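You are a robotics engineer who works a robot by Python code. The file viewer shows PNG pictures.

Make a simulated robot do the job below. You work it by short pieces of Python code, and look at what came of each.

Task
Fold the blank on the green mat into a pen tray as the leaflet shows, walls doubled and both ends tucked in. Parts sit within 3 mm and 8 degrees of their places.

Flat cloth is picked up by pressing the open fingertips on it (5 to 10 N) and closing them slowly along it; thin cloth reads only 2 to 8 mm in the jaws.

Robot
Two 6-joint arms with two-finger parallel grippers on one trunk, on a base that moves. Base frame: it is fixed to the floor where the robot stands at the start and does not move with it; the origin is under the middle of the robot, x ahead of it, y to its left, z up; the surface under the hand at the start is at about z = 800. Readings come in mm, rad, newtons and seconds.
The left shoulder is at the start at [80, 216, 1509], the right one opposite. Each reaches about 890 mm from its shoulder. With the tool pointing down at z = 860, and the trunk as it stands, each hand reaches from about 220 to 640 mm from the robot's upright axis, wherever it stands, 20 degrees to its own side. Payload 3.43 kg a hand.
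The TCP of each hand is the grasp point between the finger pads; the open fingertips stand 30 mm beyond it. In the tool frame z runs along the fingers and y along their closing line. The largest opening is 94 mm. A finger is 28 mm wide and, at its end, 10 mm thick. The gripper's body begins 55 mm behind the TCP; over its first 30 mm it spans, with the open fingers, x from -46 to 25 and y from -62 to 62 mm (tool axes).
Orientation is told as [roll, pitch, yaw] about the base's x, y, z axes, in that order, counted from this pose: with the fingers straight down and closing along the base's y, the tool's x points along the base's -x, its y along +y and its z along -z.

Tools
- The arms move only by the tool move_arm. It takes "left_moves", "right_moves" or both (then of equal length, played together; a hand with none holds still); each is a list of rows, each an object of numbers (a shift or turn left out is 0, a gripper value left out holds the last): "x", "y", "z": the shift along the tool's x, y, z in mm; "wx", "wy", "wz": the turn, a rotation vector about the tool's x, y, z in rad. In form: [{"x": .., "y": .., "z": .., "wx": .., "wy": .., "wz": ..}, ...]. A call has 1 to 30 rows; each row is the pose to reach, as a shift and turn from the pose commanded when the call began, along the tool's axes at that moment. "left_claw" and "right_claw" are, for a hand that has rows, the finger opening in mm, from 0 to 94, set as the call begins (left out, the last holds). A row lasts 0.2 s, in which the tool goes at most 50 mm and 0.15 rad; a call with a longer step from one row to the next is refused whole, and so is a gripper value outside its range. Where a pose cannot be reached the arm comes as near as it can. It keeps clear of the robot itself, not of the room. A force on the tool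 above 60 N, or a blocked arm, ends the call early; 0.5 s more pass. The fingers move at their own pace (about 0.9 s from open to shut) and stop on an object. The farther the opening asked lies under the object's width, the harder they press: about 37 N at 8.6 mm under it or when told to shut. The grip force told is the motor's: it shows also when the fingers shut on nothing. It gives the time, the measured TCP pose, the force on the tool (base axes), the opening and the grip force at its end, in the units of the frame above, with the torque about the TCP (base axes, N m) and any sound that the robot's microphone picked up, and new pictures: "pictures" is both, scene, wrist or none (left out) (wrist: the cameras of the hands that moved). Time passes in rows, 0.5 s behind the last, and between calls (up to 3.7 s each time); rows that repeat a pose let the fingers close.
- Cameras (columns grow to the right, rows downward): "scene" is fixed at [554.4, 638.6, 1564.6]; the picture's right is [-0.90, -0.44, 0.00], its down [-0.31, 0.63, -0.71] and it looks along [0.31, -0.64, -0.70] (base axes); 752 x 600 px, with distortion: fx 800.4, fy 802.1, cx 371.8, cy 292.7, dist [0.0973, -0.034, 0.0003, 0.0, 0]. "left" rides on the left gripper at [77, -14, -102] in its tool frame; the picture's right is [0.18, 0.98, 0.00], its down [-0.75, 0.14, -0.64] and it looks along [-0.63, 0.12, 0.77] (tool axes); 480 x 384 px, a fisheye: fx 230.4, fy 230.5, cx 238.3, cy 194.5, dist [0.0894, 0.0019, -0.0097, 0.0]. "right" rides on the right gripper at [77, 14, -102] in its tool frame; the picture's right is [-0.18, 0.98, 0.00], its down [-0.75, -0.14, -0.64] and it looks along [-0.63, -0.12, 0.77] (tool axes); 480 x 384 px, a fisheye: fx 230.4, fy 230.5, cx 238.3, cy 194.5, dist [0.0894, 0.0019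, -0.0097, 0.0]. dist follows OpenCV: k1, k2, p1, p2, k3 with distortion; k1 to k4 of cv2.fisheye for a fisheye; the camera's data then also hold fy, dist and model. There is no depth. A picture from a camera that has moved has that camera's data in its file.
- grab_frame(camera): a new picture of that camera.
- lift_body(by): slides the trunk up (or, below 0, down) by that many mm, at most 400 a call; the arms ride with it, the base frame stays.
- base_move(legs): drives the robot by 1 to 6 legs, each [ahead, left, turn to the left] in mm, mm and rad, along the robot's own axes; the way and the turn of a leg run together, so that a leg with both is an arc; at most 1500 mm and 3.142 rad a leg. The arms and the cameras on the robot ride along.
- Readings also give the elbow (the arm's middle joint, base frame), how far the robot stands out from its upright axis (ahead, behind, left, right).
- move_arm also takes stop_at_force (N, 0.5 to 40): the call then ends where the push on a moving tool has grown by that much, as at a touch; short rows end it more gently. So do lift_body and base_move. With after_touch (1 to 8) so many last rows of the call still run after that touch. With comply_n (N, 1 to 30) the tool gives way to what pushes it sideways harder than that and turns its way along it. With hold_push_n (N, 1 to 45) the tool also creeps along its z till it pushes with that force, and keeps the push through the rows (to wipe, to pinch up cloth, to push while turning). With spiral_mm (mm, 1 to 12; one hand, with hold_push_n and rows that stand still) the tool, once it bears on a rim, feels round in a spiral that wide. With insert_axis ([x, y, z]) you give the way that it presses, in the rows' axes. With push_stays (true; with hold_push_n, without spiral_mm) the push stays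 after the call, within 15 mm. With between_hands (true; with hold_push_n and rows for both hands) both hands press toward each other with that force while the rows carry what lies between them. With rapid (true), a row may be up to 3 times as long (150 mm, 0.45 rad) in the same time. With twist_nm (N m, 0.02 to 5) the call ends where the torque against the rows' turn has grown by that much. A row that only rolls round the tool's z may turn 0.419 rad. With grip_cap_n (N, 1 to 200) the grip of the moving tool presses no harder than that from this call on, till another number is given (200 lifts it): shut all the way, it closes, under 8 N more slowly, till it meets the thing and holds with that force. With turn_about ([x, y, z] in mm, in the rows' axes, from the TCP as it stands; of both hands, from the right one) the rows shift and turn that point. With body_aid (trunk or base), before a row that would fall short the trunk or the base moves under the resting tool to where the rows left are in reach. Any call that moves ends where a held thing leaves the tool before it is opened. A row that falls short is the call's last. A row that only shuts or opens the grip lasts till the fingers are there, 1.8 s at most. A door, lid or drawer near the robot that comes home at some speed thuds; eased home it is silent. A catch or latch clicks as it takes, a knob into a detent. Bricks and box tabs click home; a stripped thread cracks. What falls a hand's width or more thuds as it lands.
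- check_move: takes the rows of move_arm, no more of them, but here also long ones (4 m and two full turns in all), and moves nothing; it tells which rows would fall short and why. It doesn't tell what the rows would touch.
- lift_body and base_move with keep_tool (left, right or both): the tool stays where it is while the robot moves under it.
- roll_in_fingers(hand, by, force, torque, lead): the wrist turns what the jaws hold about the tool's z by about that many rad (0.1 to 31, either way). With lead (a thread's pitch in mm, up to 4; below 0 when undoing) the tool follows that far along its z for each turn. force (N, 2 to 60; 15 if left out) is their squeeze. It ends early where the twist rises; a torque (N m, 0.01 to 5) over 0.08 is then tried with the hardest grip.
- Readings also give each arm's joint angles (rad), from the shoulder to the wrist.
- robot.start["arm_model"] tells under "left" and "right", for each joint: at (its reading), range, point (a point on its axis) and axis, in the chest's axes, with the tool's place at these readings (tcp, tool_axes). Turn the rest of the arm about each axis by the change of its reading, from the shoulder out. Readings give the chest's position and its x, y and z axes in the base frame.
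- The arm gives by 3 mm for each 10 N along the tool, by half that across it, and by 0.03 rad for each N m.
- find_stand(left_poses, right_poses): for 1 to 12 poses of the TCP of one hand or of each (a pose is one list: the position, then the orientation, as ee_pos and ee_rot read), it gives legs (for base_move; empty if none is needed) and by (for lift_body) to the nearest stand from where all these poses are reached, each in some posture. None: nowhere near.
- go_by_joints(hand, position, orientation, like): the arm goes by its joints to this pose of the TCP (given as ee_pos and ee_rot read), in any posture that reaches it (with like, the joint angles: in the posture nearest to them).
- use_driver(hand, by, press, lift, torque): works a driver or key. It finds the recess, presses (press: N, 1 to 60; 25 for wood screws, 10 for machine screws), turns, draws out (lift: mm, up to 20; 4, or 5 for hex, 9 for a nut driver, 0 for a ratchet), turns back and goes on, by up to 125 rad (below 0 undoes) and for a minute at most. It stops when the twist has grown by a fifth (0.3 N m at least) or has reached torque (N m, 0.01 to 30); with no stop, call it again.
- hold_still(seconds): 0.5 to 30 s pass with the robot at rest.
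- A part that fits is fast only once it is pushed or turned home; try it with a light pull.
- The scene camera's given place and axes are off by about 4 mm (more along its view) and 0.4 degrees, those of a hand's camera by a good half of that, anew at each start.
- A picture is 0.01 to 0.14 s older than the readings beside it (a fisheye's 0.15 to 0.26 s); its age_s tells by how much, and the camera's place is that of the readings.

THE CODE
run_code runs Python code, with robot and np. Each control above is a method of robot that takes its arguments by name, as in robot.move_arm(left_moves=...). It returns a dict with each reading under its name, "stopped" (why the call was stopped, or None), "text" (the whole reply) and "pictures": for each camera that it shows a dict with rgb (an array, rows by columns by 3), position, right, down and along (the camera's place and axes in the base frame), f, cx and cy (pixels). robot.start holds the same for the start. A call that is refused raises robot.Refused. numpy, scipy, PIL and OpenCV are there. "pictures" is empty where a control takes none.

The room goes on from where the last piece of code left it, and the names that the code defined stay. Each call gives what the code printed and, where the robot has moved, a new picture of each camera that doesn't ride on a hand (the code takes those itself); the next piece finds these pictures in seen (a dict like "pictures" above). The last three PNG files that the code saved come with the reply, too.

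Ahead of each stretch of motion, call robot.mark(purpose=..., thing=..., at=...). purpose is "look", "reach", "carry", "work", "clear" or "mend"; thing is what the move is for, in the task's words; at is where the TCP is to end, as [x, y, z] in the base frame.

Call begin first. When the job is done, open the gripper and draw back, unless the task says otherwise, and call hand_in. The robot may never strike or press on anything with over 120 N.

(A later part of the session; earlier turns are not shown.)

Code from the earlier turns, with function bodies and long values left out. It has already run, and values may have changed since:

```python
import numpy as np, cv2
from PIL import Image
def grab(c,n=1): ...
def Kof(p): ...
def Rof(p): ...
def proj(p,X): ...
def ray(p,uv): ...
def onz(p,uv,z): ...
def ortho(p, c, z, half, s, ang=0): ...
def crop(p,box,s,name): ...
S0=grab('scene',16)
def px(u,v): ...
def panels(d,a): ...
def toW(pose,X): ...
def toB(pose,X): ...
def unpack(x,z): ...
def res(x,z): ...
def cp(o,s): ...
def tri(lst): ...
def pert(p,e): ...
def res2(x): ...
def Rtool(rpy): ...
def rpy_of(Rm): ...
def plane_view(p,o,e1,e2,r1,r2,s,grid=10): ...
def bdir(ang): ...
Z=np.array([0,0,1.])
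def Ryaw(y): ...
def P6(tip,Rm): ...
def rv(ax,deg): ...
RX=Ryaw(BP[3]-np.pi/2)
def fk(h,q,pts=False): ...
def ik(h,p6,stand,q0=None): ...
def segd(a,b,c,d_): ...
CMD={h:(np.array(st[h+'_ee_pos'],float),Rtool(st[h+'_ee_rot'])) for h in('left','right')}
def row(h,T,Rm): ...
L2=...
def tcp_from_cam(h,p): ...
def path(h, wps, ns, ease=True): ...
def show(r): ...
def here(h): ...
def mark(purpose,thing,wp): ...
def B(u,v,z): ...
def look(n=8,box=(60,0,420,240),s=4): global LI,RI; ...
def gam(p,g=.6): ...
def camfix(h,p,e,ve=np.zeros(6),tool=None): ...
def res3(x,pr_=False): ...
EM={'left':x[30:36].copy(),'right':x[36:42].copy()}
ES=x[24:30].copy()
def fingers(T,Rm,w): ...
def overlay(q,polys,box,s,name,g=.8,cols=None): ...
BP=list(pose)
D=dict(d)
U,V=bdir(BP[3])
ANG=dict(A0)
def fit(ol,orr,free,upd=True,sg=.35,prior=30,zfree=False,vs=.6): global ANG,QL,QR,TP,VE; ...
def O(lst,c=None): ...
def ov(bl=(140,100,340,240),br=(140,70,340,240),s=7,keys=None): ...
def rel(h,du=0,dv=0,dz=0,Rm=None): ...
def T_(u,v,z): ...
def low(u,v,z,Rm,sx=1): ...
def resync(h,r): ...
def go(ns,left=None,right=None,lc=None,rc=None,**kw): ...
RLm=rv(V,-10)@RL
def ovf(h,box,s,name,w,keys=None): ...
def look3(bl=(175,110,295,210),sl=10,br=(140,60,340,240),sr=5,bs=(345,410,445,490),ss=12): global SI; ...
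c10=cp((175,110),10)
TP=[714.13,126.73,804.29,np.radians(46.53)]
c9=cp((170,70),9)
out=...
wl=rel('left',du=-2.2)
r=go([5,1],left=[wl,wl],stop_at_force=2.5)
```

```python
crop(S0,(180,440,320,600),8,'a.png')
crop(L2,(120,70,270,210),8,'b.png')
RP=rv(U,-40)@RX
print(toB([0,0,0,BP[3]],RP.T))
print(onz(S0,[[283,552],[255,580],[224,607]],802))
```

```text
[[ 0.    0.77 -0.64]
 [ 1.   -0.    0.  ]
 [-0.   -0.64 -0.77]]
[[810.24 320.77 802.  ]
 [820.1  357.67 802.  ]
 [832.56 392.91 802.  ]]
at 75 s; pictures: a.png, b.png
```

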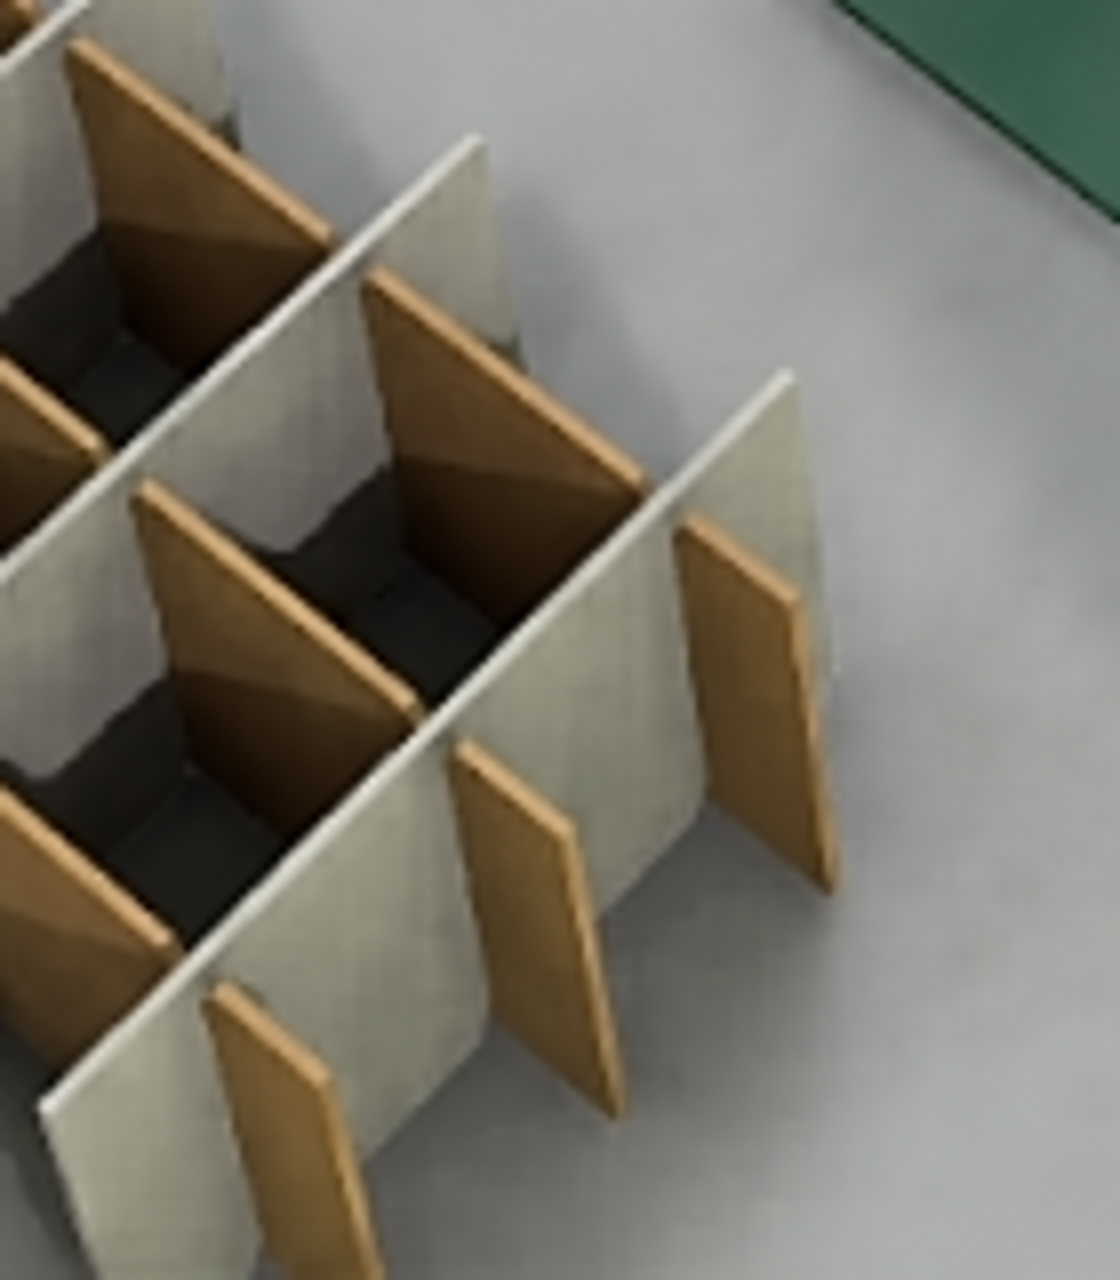

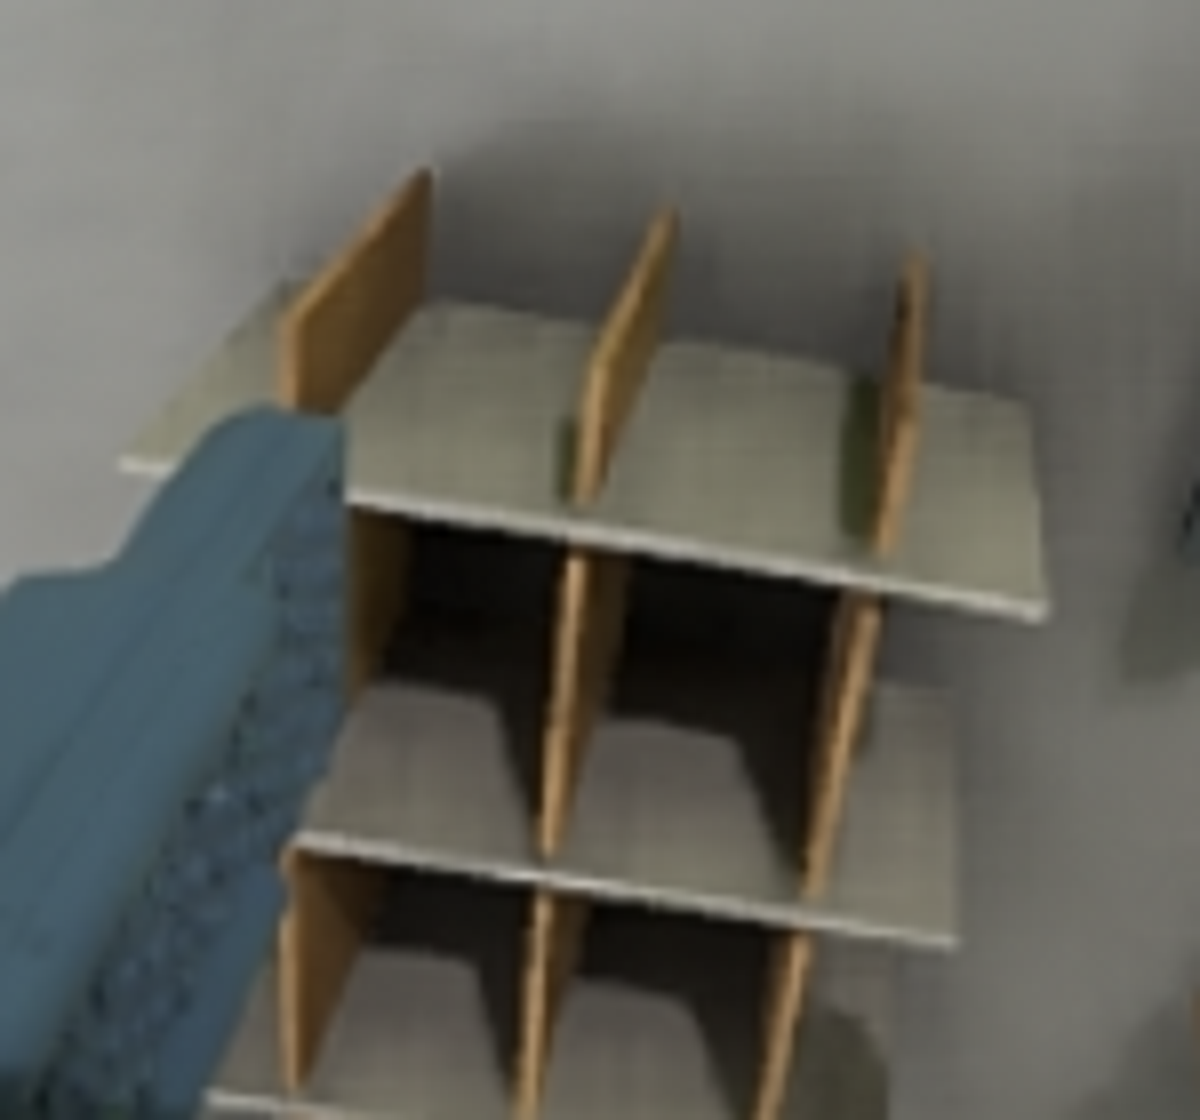

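```python
ca=cp((180,440),8); cb=cp((120,70),8); S0c=pert(S0,ES); L2c=camfix('left',L2,EM['left'])
G=[]
for a_,b_ in(((798,600),(288,325)),((789,372),(120,463)),((570,828),(598,372)),((833,893),(428,168))):
    X,e=tri([(S0c,ca(*a_)),(L2c,cb(*b_))]); G.append(X); print(X,e,toB(TP,X))
BOXES={'fing':([-14,-31,-55],[14,31,30]),'body':([-46,-62,-135],[27,62,-55]),'cam':([30,-40,-145],[110,12,-88]),'wrist':([-46,-46,-250],[46,46,-135])}
def clear(T,Rm,pts):
    q=(np.array(pts)-T)@Rm
    return {k:round(float(np.min(np.linalg.norm(np.maximum(0,np.maximum(np.array(lo)-q,q-np.array(hi))),axis=1)))) for k,(lo,hi) in BOXES.items()}
def vc(u,v,z,Rm,y): return (T_(u,v,z)-14*Rm[:,0]-y*Rm[:,1],Rm)   # place the low corner at tool y
wps=[(T_(97,0,17),RLm),vc(101,1,6,RP,-15)]
for p in path('left',wps,[2,14]): print(toB(TP,p[0]+30*p[1][:,2]),clear(*p,G),round(min(toB(TP,np.concatenate(fingers(*p,10)))[:,2]),1))
print(robot.check_move(left_moves=[row('left',*p) for p in path('left',wps,[2,14])])['text'])
stand=[239.2,122.5,-.2041,-90]
pr_=ik('right',P6(*here('right')),stand)[2]
for w in(wps[1],vc(51,1,8,RP,-15)):
    q,e,pl_=ik('left',P6(*w),stand); print(q,e,pl_[3],pl_[5],[round(segd(pl_[i],pl_[j],pr_[k],pr_[l])) for i,j in((3,5),(5,6)) for k,l in((3,5),(5,6))])
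```

```text
[803.53 325.43 889.96] [1.3, 1.3] [206.4   72.67  85.67]
[794.8  331.55 950.88] [1.2, 1.2] [204.83  83.21 146.59]
[813.03 358.97 886.38] [0.8, 0.8] [237.27  88.85  82.08]
[807.8  320.88 809.52] [1.0, 1.0] [206.03  66.44   5.22]
[89.42  0.04 13.74] {'fing': 109, 'body': 107, 'cam': 51, 'wrist': 112} 11.3
[97. -0. 17.] {'fing': 103, 'body': 100, 'cam': 48, 'wrist': 107} 14.6
[98.36 -0.69 16.86] {'fing': 104, 'body': 100, 'cam': 33, 'wrist': 99} 14.4
[99.72 -1.38 16.72] {'fing': 106, 'body': 100, 'cam': 21, 'wrist': 92} 14.5
[101.08  -2.07  16.57] {'fing': 108, 'body': 98, 'cam': 17, 'wrist': 86} 14.7
[102.44  -2.76  16.43] {'fing': 108, 'body': 95, 'cam': 12, 'wrist': 79} 13.4
[103.79  -3.46  16.29] {'fing': 104, 'body': 87, 'cam': 4, 'wrist': 71} 12.1
[105.15  -4.15  16.15] {'fing': 98, 'body': 78, 'cam': 5, 'wrist': 61} 10.8
[106.51  -4.84  16.01] {'fing': 91, 'body': 67, 'cam': 19, 'wrist': 49} 9.7
[107.87  -5.53  15.87] {'fing': 83, 'body': 55, 'cam': 32, 'wrist': 36} 8.7
[109.23  -6.22  15.72] {'fing': 76, 'body': 41, 'cam': 43, 'wrist': 25} 7.8
[110.59  -6.91  15.58] {'fing': 70, 'body': 27, 'cam': 53, 'wrist': 22} 7.1
[111.95  -7.6   15.44] {'fing': 66, 'body': 16, 'cam': 61, 'wrist': 29} 6.6
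[113.31  -8.29  15.3 ] {'fing': 63, 'body': 20, 'cam': 69, 'wrist': 36} 6.2
[114.67  -8.99  15.16] {'fing': 62, 'body': 24, 'cam': 75, 'wrist': 40} 6.0
[116.03  -9.68  15.01] {'fing': 64, 'body': 27, 'cam': 80, 'wrist': 43} 6.0
every row is in reach
[ 0.17 -0.06  0.    1.57  0.52 -1.02 -0.89] 5.256266325804672e-13 [ 376.45  316.95 1055.26] [691.08 306.64 999.35] [221, 218, 212, 193]
[ 0.05 -0.14  0.    1.66  0.46 -0.96 -0.75] 3.763601708603365e-13 [ 345.45  319.92 1055.26] [ 656.68  270.35 1001.35] [186, 183, 175, 152]
at 75 s; pictures: scene
```

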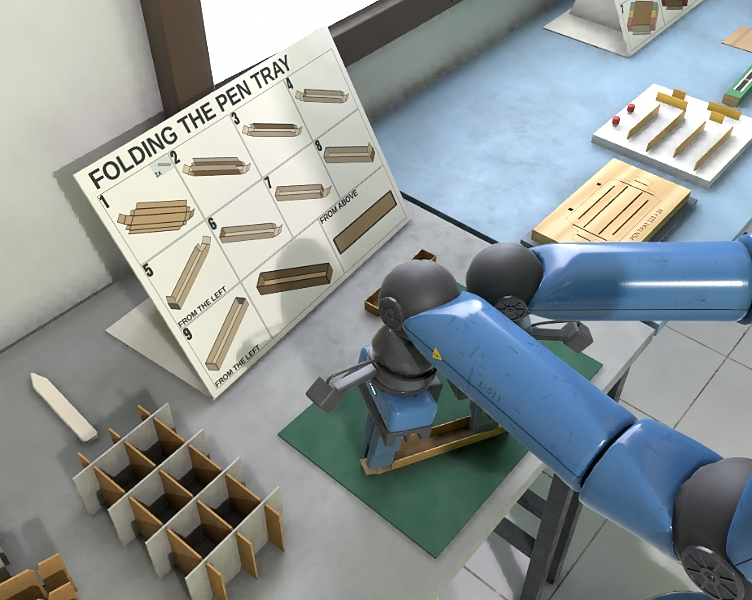

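```python
b0=onz(S0c,[ca(833,893)],801.5)[0]; b1=onz(L2c,[cb(428,168)],801.5)[0]; print(b0,b1)
zs=np.arange(840,900); hz=zs[np.argmin([np.linalg.norm(proj(S0c,[b0[0],b0[1],z])-ca(798,600)) for z in zs])]; print(hz)
G=np.r_[onz(S0c,[ca(798,600),ca(789,372),ca(570,828),ca(325,1078),ca(478,140)],hz),onz(L2c,[cb(288,325),cb(120,463)],hz)]; print(toB(TP,G))
G=np.r_[G,G+[0,0,15]]
wps=[(T_(90,0,20),RLm),(T_(100,-3,22),rv(U,-8)@rv(Z,-15)@RX),vc(101,1,6,RP,-15)]; ns=[2,10,5]
for p in path('left',wps,ns): print(toB(TP,p[0]+30*p[1][:,2]),clear(*p,G),toB(TP,np.concatenate(fingers(*p,10))).min(0))
```

```text
[809.61 316.97 801.5 ] [810.63 319.12 801.5 ]
872
[[203.65  62.76  67.7 ]
 [196.37  32.49  67.7 ]
 [236.19  81.46  67.7 ]
 [269.16 100.86  67.7 ]
 [224.24 -13.87  67.7 ]
 [206.73  63.04  67.7 ]
 [198.86  33.43  67.7 ]]
[85.92  0.04 15.24] {'fing': 104, 'body': 101, 'cam': 72, 'wrist': 139} [ 68.62 -15.01  12.8 ]
[90. -0. 20.] {'fing': 99, 'body': 98, 'cam': 75, 'wrist': 140} [ 72.7  -15.05  17.56]
[91.  -0.3 20.2] {'fing': 101, 'body': 98, 'cam': 72, 'wrist': 138} [ 72.3  -17.04  17.8 ]
[92.  -0.6 20.4] {'fing': 100, 'body': 96, 'cam': 69, 'wrist': 136} [ 72.16 -18.75  18.11]
[93.  -0.9 20.6] {'fing': 98, 'body': 93, 'cam': 67, 'wrist': 132} [ 72.31 -20.14  18.52]
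[94.  -1.2 20.8] {'fing': 94, 'body': 88, 'cam': 66, 'wrist': 128} [ 72.76 -21.2   19.01]
[95.  -1.5 21. ] {'fing': 88, 'body': 81, 'cam': 64, 'wrist': 122} [ 73.52 -21.92  19.58]
[96.  -1.8 21.2] {'fing': 83, 'body': 73, 'cam': 63, 'wrist': 117} [ 74.59 -22.27  20.01]
[97.  -2.1 21.4] {'fing': 78, 'body': 63, 'cam': 67, 'wrist': 113} [ 75.98 -22.27  19.79]
[98.  -2.4 21.6] {'fing': 73, 'body': 54, 'cam': 74, 'wrist': 110} [ 77.66 -21.91  19.63]
[99.  -2.7 21.8] {'fing': 69, 'body': 45, 'cam': 81, 'wrist': 108} [ 79.65 -21.22  19.56]
[100.  -3.  22.] {'fing': 66, 'body': 39, 'cam': 88, 'wrist': 108} [ 81.9  -20.21  19.58]
[103.21  -4.34  20.6 ] {'fing': 61, 'body': 31, 'cam': 85, 'wrist': 99} [ 85.64 -20.63  16.55]
[106.41  -5.67  19.21] {'fing': 56, 'body': 26, 'cam': 83, 'wrist': 91} [ 89.43 -20.84  13.66]
[109.62  -7.01  17.81] {'fing': 54, 'body': 24, 'cam': 81, 'wrist': 85} [ 93.27 -20.85  10.93]
[112.82  -8.34  16.41] {'fing': 52, 'body': 22, 'cam': 80, 'wrist': 82} [ 97.14 -20.68   8.37]
[116.03  -9.68  15.01] {'fing': 50, 'body': 20, 'cam': 81, 'wrist': 79} [100.94 -20.45   6.  ]
at 75 s; pictures: none, as the robot has not moved
```

```python
wl=vc(102,1,4,RP,-12.4)
wps=[(T_(90,0,20),RLm),(T_(98,-3,22),rv(U,-8)@rv(Z,-15)@RX),wl,wl]
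mark('reach','left end wall',wl)
r=go([2,10,6,3],left=wps,right=[rel('right',dz=-1)]*4)
look3(bl=(120,50,360,230),sl=6,br=(170,70,310,190),sr=6)
```

```text
t 79.0 stopped None []
  left tipB [114.67  -5.58  13.64] cmd [115.09  -6.94  13.01] F [-0.5, 0.3, -0.8] w 4.8 g 0.0
  right tipB [-49.85   2.14  -0.49] cmd [-50.06   2.06  -3.  ] F [-0.8, 0.1, 3.4] w 0.2 g 26.9
 cam-tip left [116.16  -3.62  15.3 ] rot err [ 0.22 -0.08 -0.11]
 cam-tip right [-49.28   1.65  -1.66] rot err [ 0.01 -0.06 -0.02]
at 79 s; pictures: scene, L.png, R.png, S.png
```

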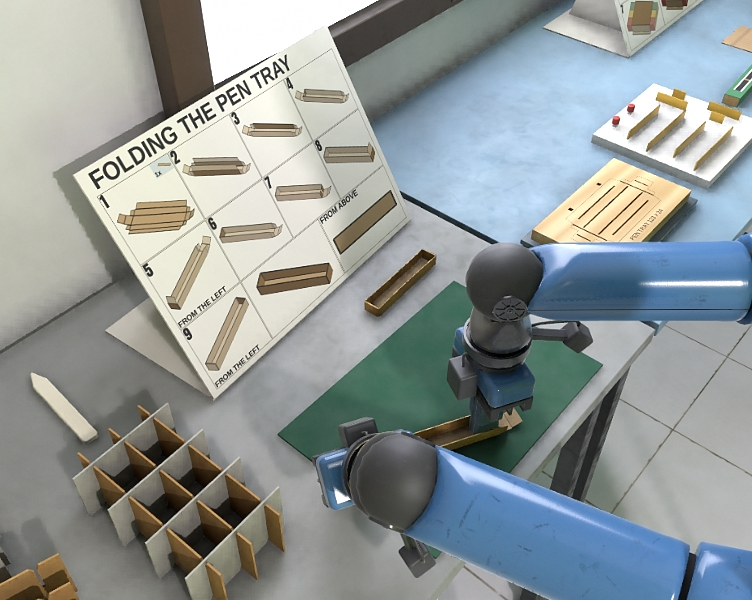

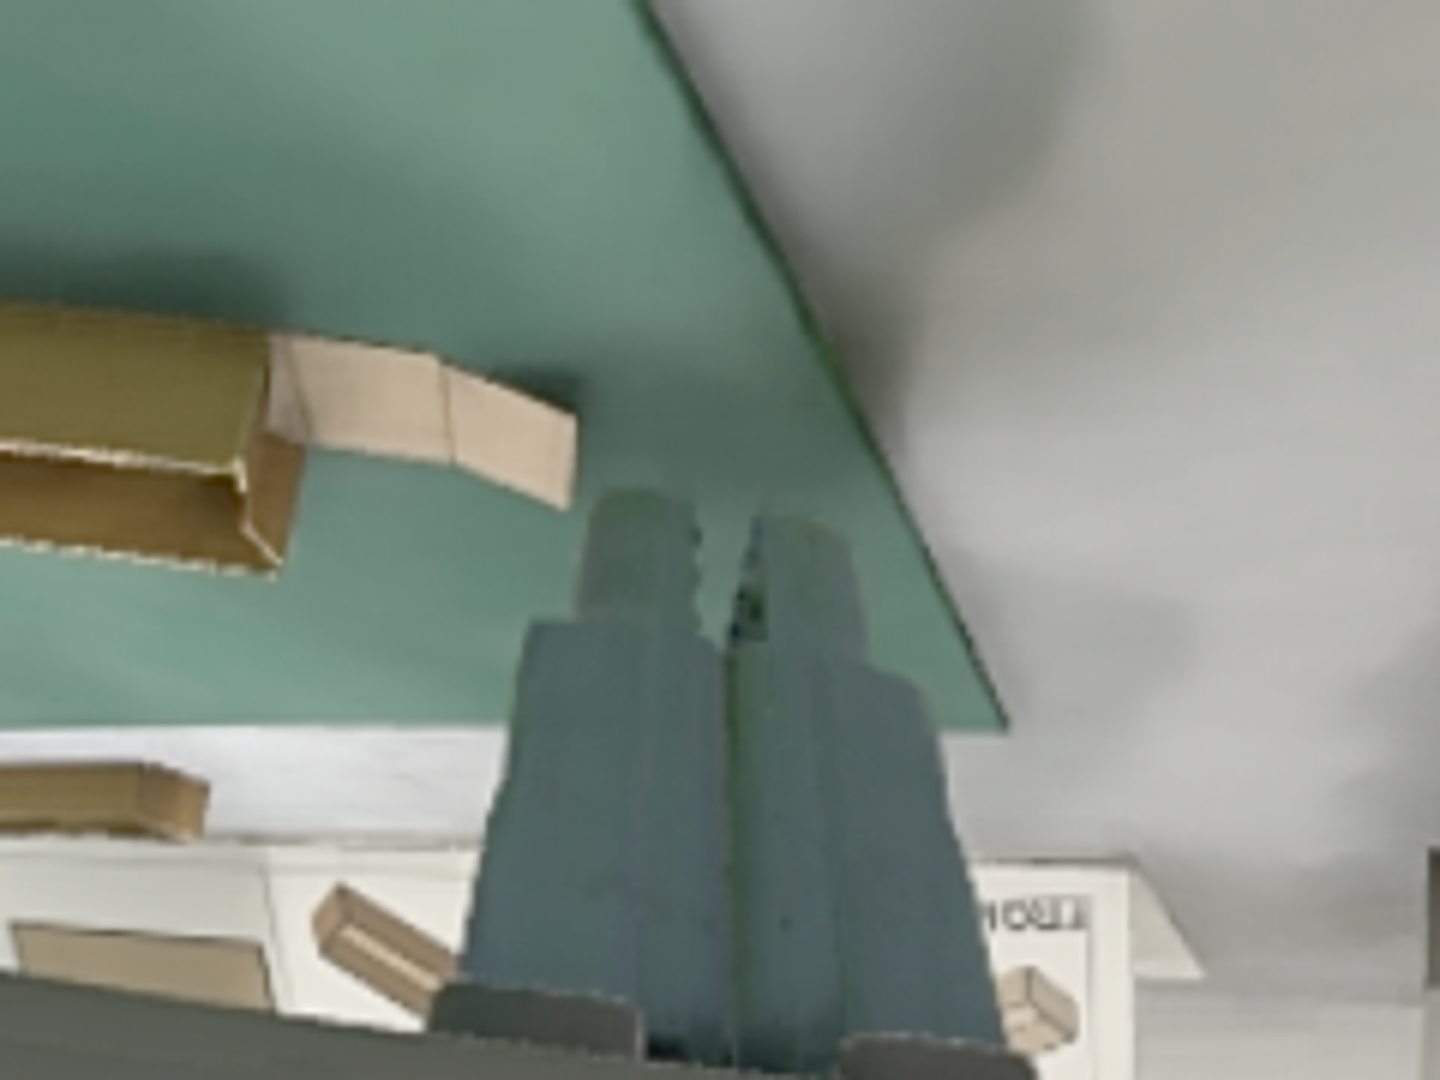

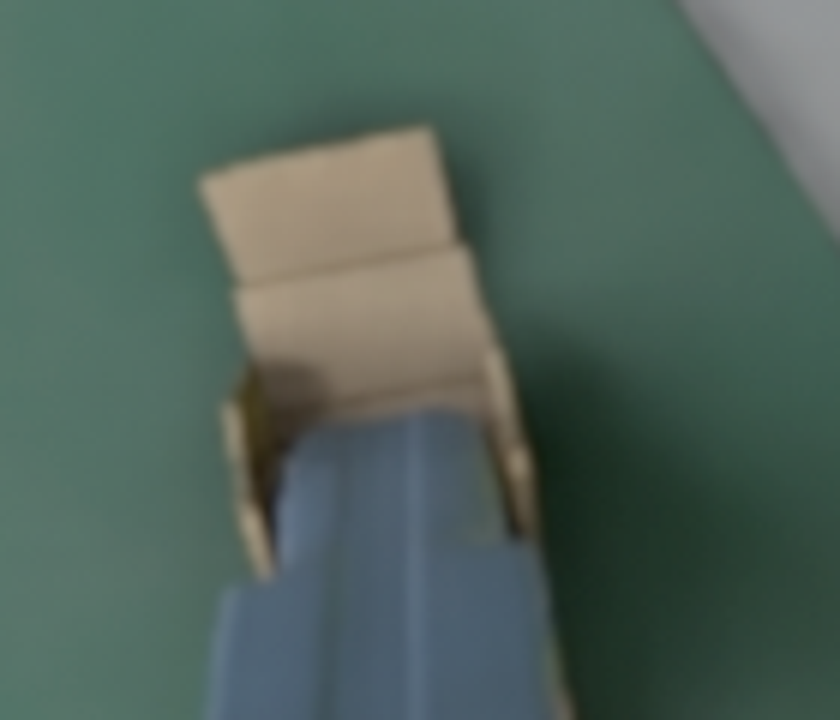

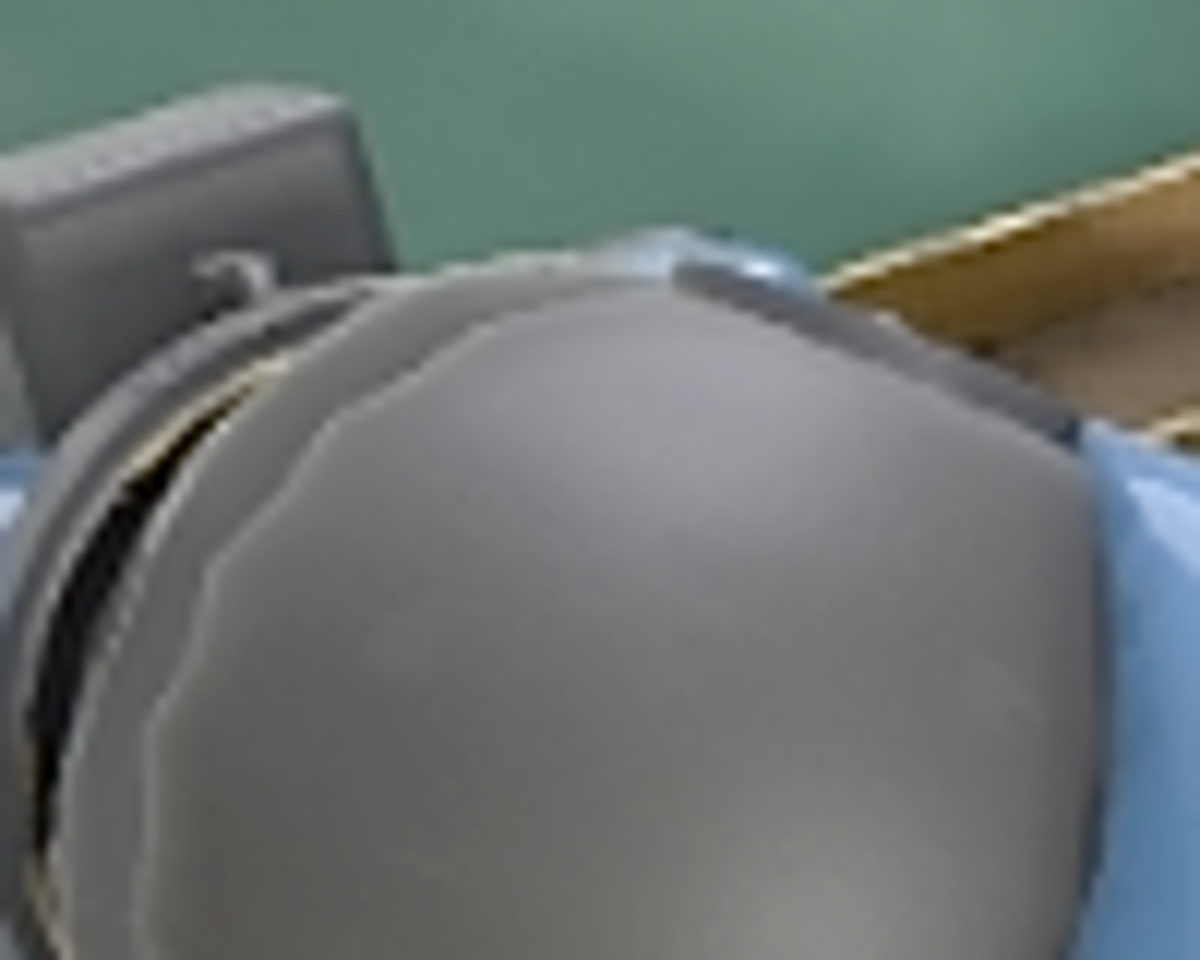

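```python
c6=cp((120,50),6); c6r=cp((170,70),6)
ANG.update(eNA=1.57,eFA=1.7)
OR=O([('iB',3,198,177),('iB',2,437,122),('wB',3,233,289),('wB',2,473,244)],c6r)
out=fit(O([('iA',2,580,414),('iA',3,571,510),('wA',2,438,353),('wA',3,454,465),('floor',3,274,334),('floor',0,305,447),('wN',3,238,468),('wF',3,276,574),('eFA',2,245,526),('eFA',3,263,431),('eNA',2,244,492),('iN',(0,1),10,445),('iF',(0,1),10,546),('floor',(2,3),10,305)],c6),
OR,['wN','wF','eNA','eFA','wA','iA'],prior=20,vs=1.5)
ovf('left',(140,90,270,170),11,'L.png',4.8); print(panels(D,ANG)['iA'])
crop(gam(LI,.6),(140,90,270,170),11,'a.png')
```

```text
off left wA 3 [-1.17 -0.48]
tray [714.79 126.97 804.29] inB [ 2.02  3.78 -0.  ] yaw 46.93 {'wN': (83.1, 1.3), 'wF': (84.9, 1.2), 'eNA': (97.1, 1.7), 'eFA': (111.7, 1.8), 'wA': (-1.2, 0.8), 'iA': (16.0, 1.6)}
  left tip in tray [112.76  -8.55  14.65] cmd [113.04 -11.    13.01] dv [-0.3  -1.58 -0.65]
  right tip in tray [-49.95  -1.14  -0.37] cmd [-52.08  -1.59  -3.  ] dv [0.3  1.57 1.29]
left pad tip corners [[115.2, 2.2, 5.6], [115.1, -19.3, 23.6]] [[110.4, 2.2, 5.6], [110.3, -19.3, 23.7]]
[[ 82.5  -10.67  -0.34]
 [ 82.5   10.67  -0.34]
 [ 97.2   10.67   3.53]
 [ 97.2  -10.67   3.53]]
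at 79 s; pictures: L.png, a.png
```

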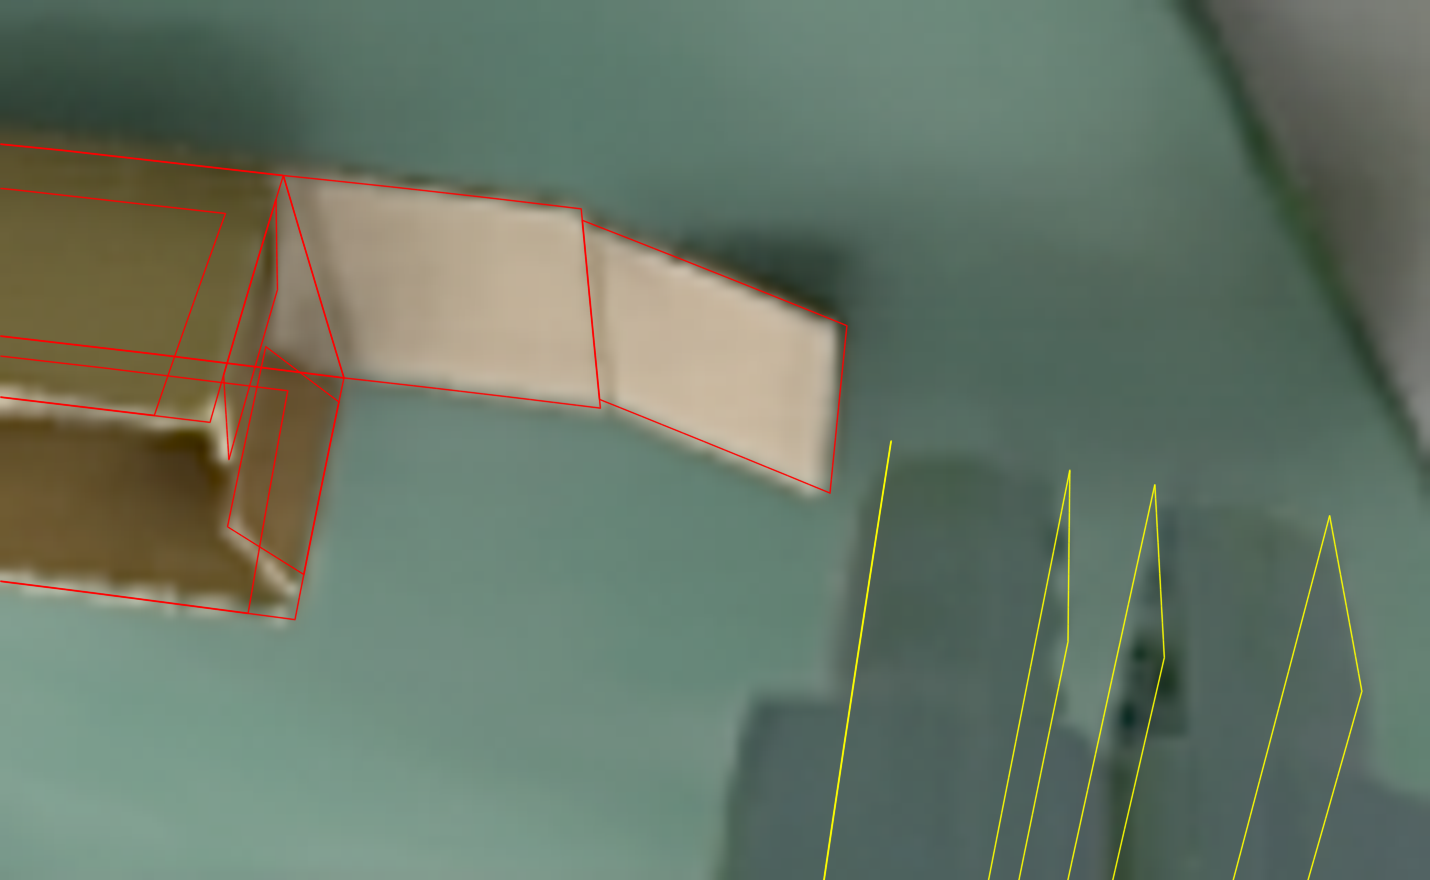

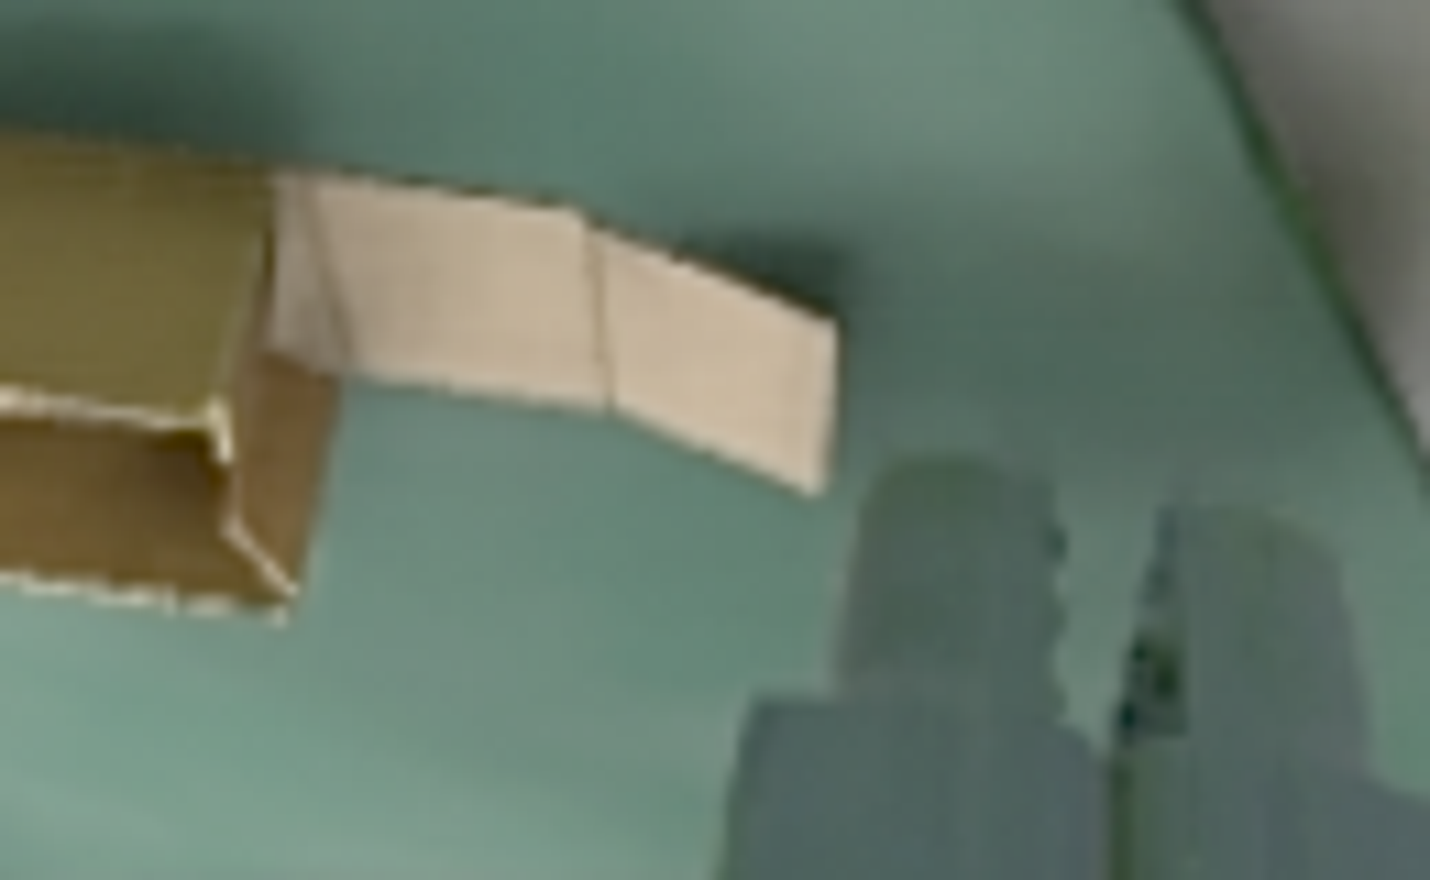

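```python
CMD['left']=(out['left'],CMD['left'][1])
wl=vc(99.5,1,-0.8,RP,-12.4)
mark('reach','left end wall',wl)
r=go([3,1],left=[wl,wl])
wl=vc(95.5,1,-0.3,RP,-12.4)
r=go([6,1],left=[wl,wl],stop_at_force=2)
if r['stopped']: CMD['left']=(CMD['left'][0],RP)
look(); crop(gam(LI,.6),(140,90,270,170),11,'L.png'); c11=cp((140,90),11)
import os; os.remove('R.png')
```

```text
t 79.9 stopped None []
  left tipB [114.23  -7.76   7.84] cmd [113.89  -5.71   8.21] F [-0.5, 1.3, 1.9] w 4.8 g 0.1
  right tipB [-49.85   2.14  -0.49] cmd [-50.06   2.06  -3.  ] F [-0.1, -1.3, 3.1] w 0.2 g 26.4
t 81.4 stopped stopped in row 5 (left hand): the force on the tool changed by as much as was asked; the commanded pose now lies on the row's line, as far along as the tool got []
  left tipB [112.54  -7.78   7.84] cmd [112.63  -7.51   8.46] F [-0.1, -0.8, 1.5] w 4.7 g 0.0
  right tipB [-49.88   2.14  -0.39] cmd [-50.06   2.06  -3.  ] F [0.8, 0.6, 1.0] w 0.2 g 25.9
 cam-tip left [112.73  -7.25   9.07] rot err [ 0.2  -0.06 -0.08]
 cam-tip right [-49.37   1.71  -1.52] rot err [-0.01 -0.02 -0.03]
at 81 s; pictures: scene, L.png
```

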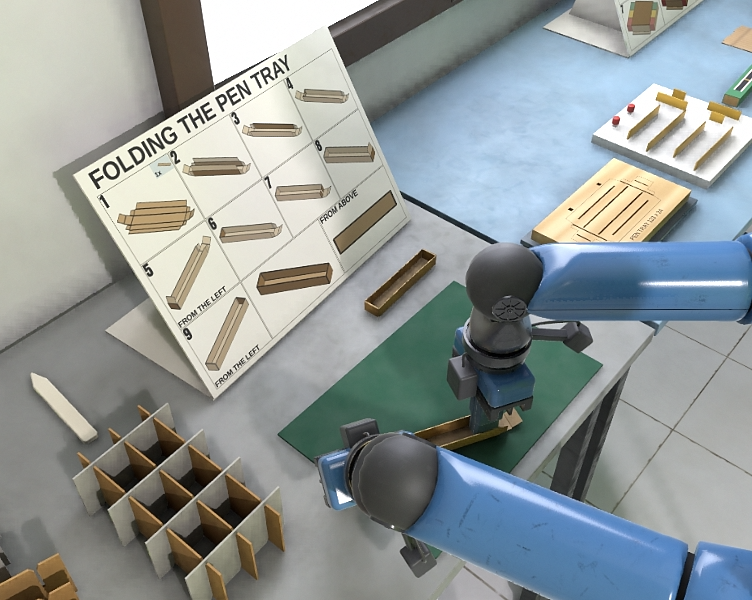

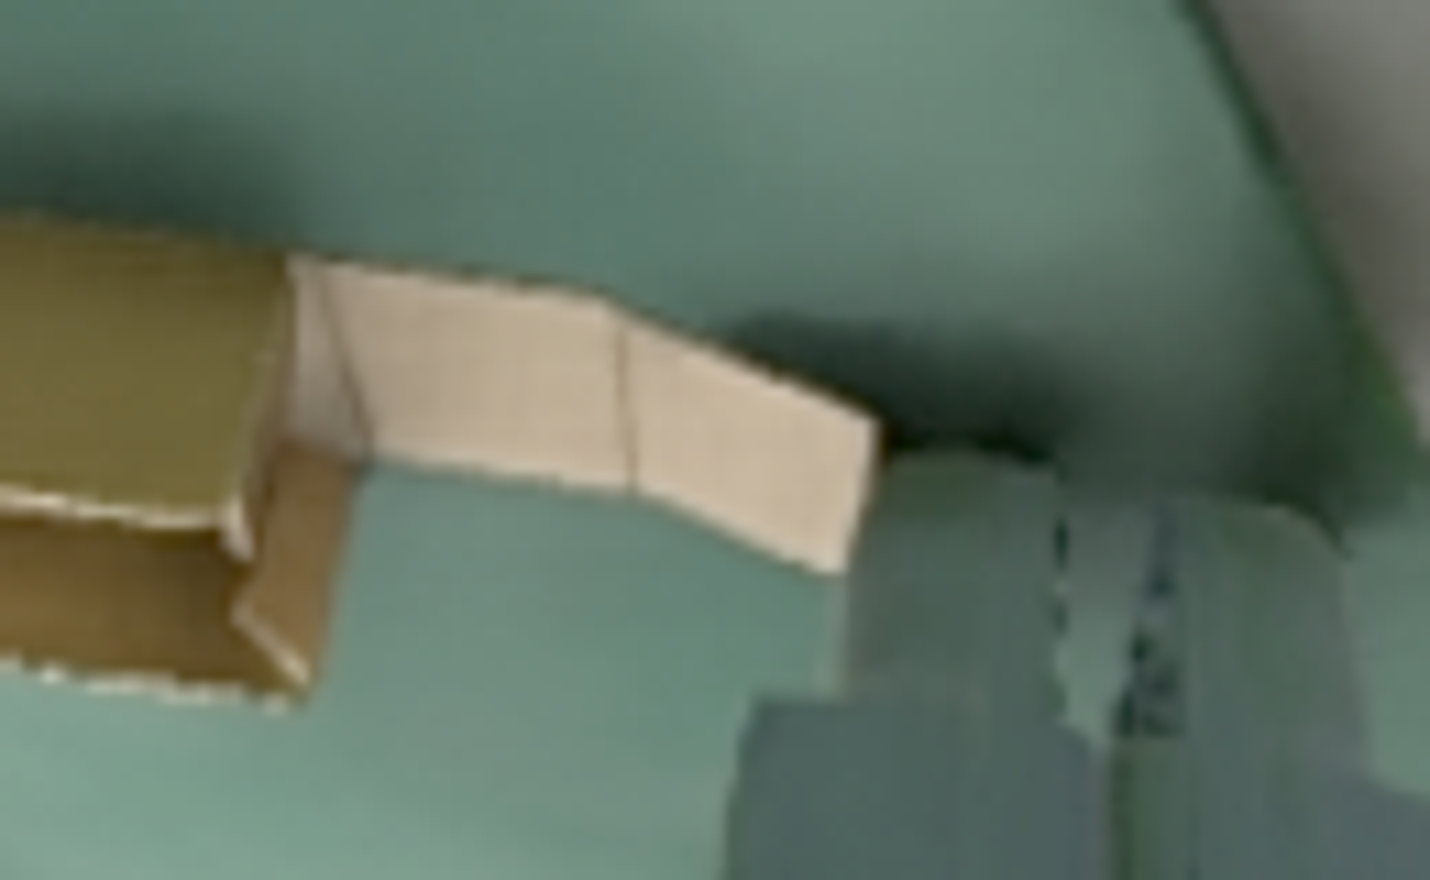

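```python
def chain(t1,t2,s=15.0):
    a,b=np.radians(t1),np.radians(t1+t2); return np.array([15.9*np.cos(a)+s*np.cos(b),15.9*np.sin(a)+s*np.sin(b)])
p0=chain(0,15); START=here('left')
def arcpt(t1,t2,s=15.0,pre=.8,sg=1):
    dd=chain(t1,t2,s)-p0; return (START[0]+sg*(dd[0]-pre)*U+dd[1]*Z,START[1])
wps=[arcpt(0,15),arcpt(0,22),arcpt(0,30),arcpt(5,37),arcpt(15,43)]
mark('work','left end wall',wps[-1])
r=go([1,2,2,3,4,2],left=wps+wps[-1:],right=[rel('right',dz=-1)]*6)
def lookL(box=(140,70,270,170),s=11):
    look(); crop(gam(LI,.6),box,s,'L.png'); os.remove('R.png')
lookL(); c11=cp((140,70),11)
```

```text
t 84.3 stopped None []
  left tipB [105.12  -5.42  20.54] cmd [104.86  -7.49  21.39] F [0.5, -0.3, 0.0] w 4.8 g 0.1
  right tipB [-49.81   2.21  -0.49] cmd [-50.06   2.06  -4.  ] F [-1.4, 0.5, 3.7] w 0.2 g 26.4
 cam-tip left [105.22  -7.07  20.77] rot err [ 0.16  0.02 -0.1 ]
 cam-tip right [-49.29   1.78  -1.62] rot err [-0.   -0.02 -0.04]
at 84 s; pictures: scene, L.png
```

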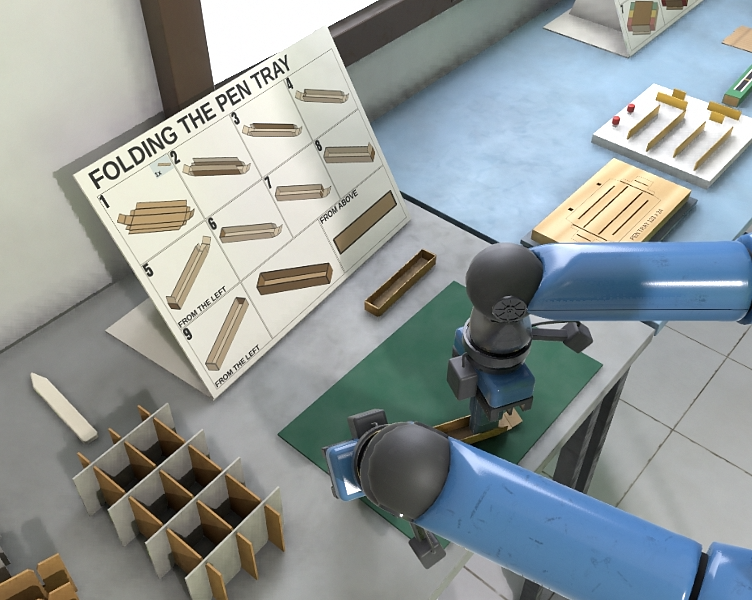

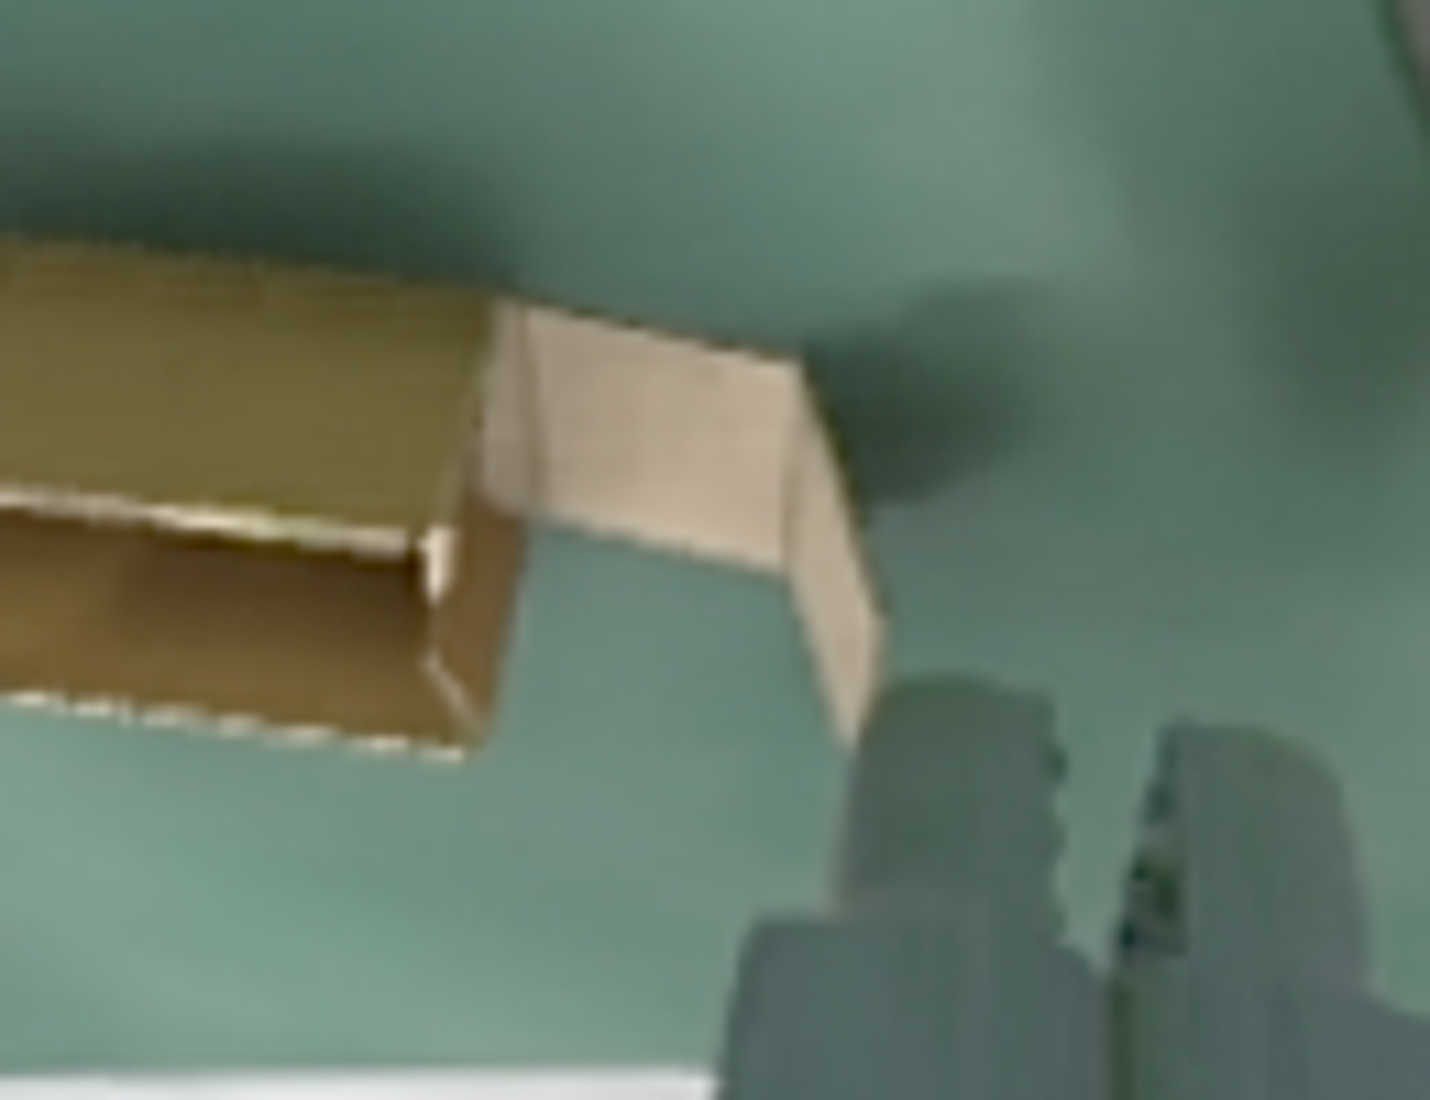

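```python
def fitL(ol,free,**k): return fit(O(ol,c11),OR,free,prior=30,vs=1.5,**k)
ANG.update(wA=.1,iA=1.0)
out=fitL([('iA',2,890,625),('iA',3,848,752),('wA',2,803,362),('wA',3,783,580),('floor',3,505,296),('floor',0,535,516),('wN',3,440,545),('wF',3,470,757),('eFA',2,427,660),('iN',(0,1),10,492),('iF',(0,1),10,695),('floor',(2,3),10,235)],['wN','wF','eFA','wA','iA'])
ovf('left',(140,70,270,170),11,'L.png',4.8); print(panels(D,ANG)['iA'])
```

```text
off left iA 3 [1.   2.98]
   off left wF 3 [ 1.12 -0.1 ]
   off right iB 2 [0.28 1.11]
tray [715.09 126.56 804.29] inB [ 1.93  3.28 -0.  ] yaw 46.39 {'wN': (85.6, 1.3), 'wF': (83.7, 1.3), 'eFA': (110.3, 2.0), 'wA': (4.3, 0.9), 'iA': (60.0, 1.5)}
  left tip in tray [102.16 -10.75  20.67] cmd [103.   -10.06  21.39] dv [-0.02 -1.64 -0.1 ]
  right tip in tray [-50.    -0.74  -0.31] cmd [-51.98  -1.58  -4.  ] dv [0.02 1.64 1.3 ]
left pad tip corners [[104.5, -0.0, 11.7], [104.6, -21.5, 29.7]] [[99.7, -0.0, 11.7], [99.8, -21.5, 29.7]]
[[ 82.46 -10.67   1.19]
 [ 82.46  10.67   1.19]
 [ 89.05  10.67  14.88]
 [ 89.05 -10.67  14.88]]
at 84 s; pictures: L.png
```

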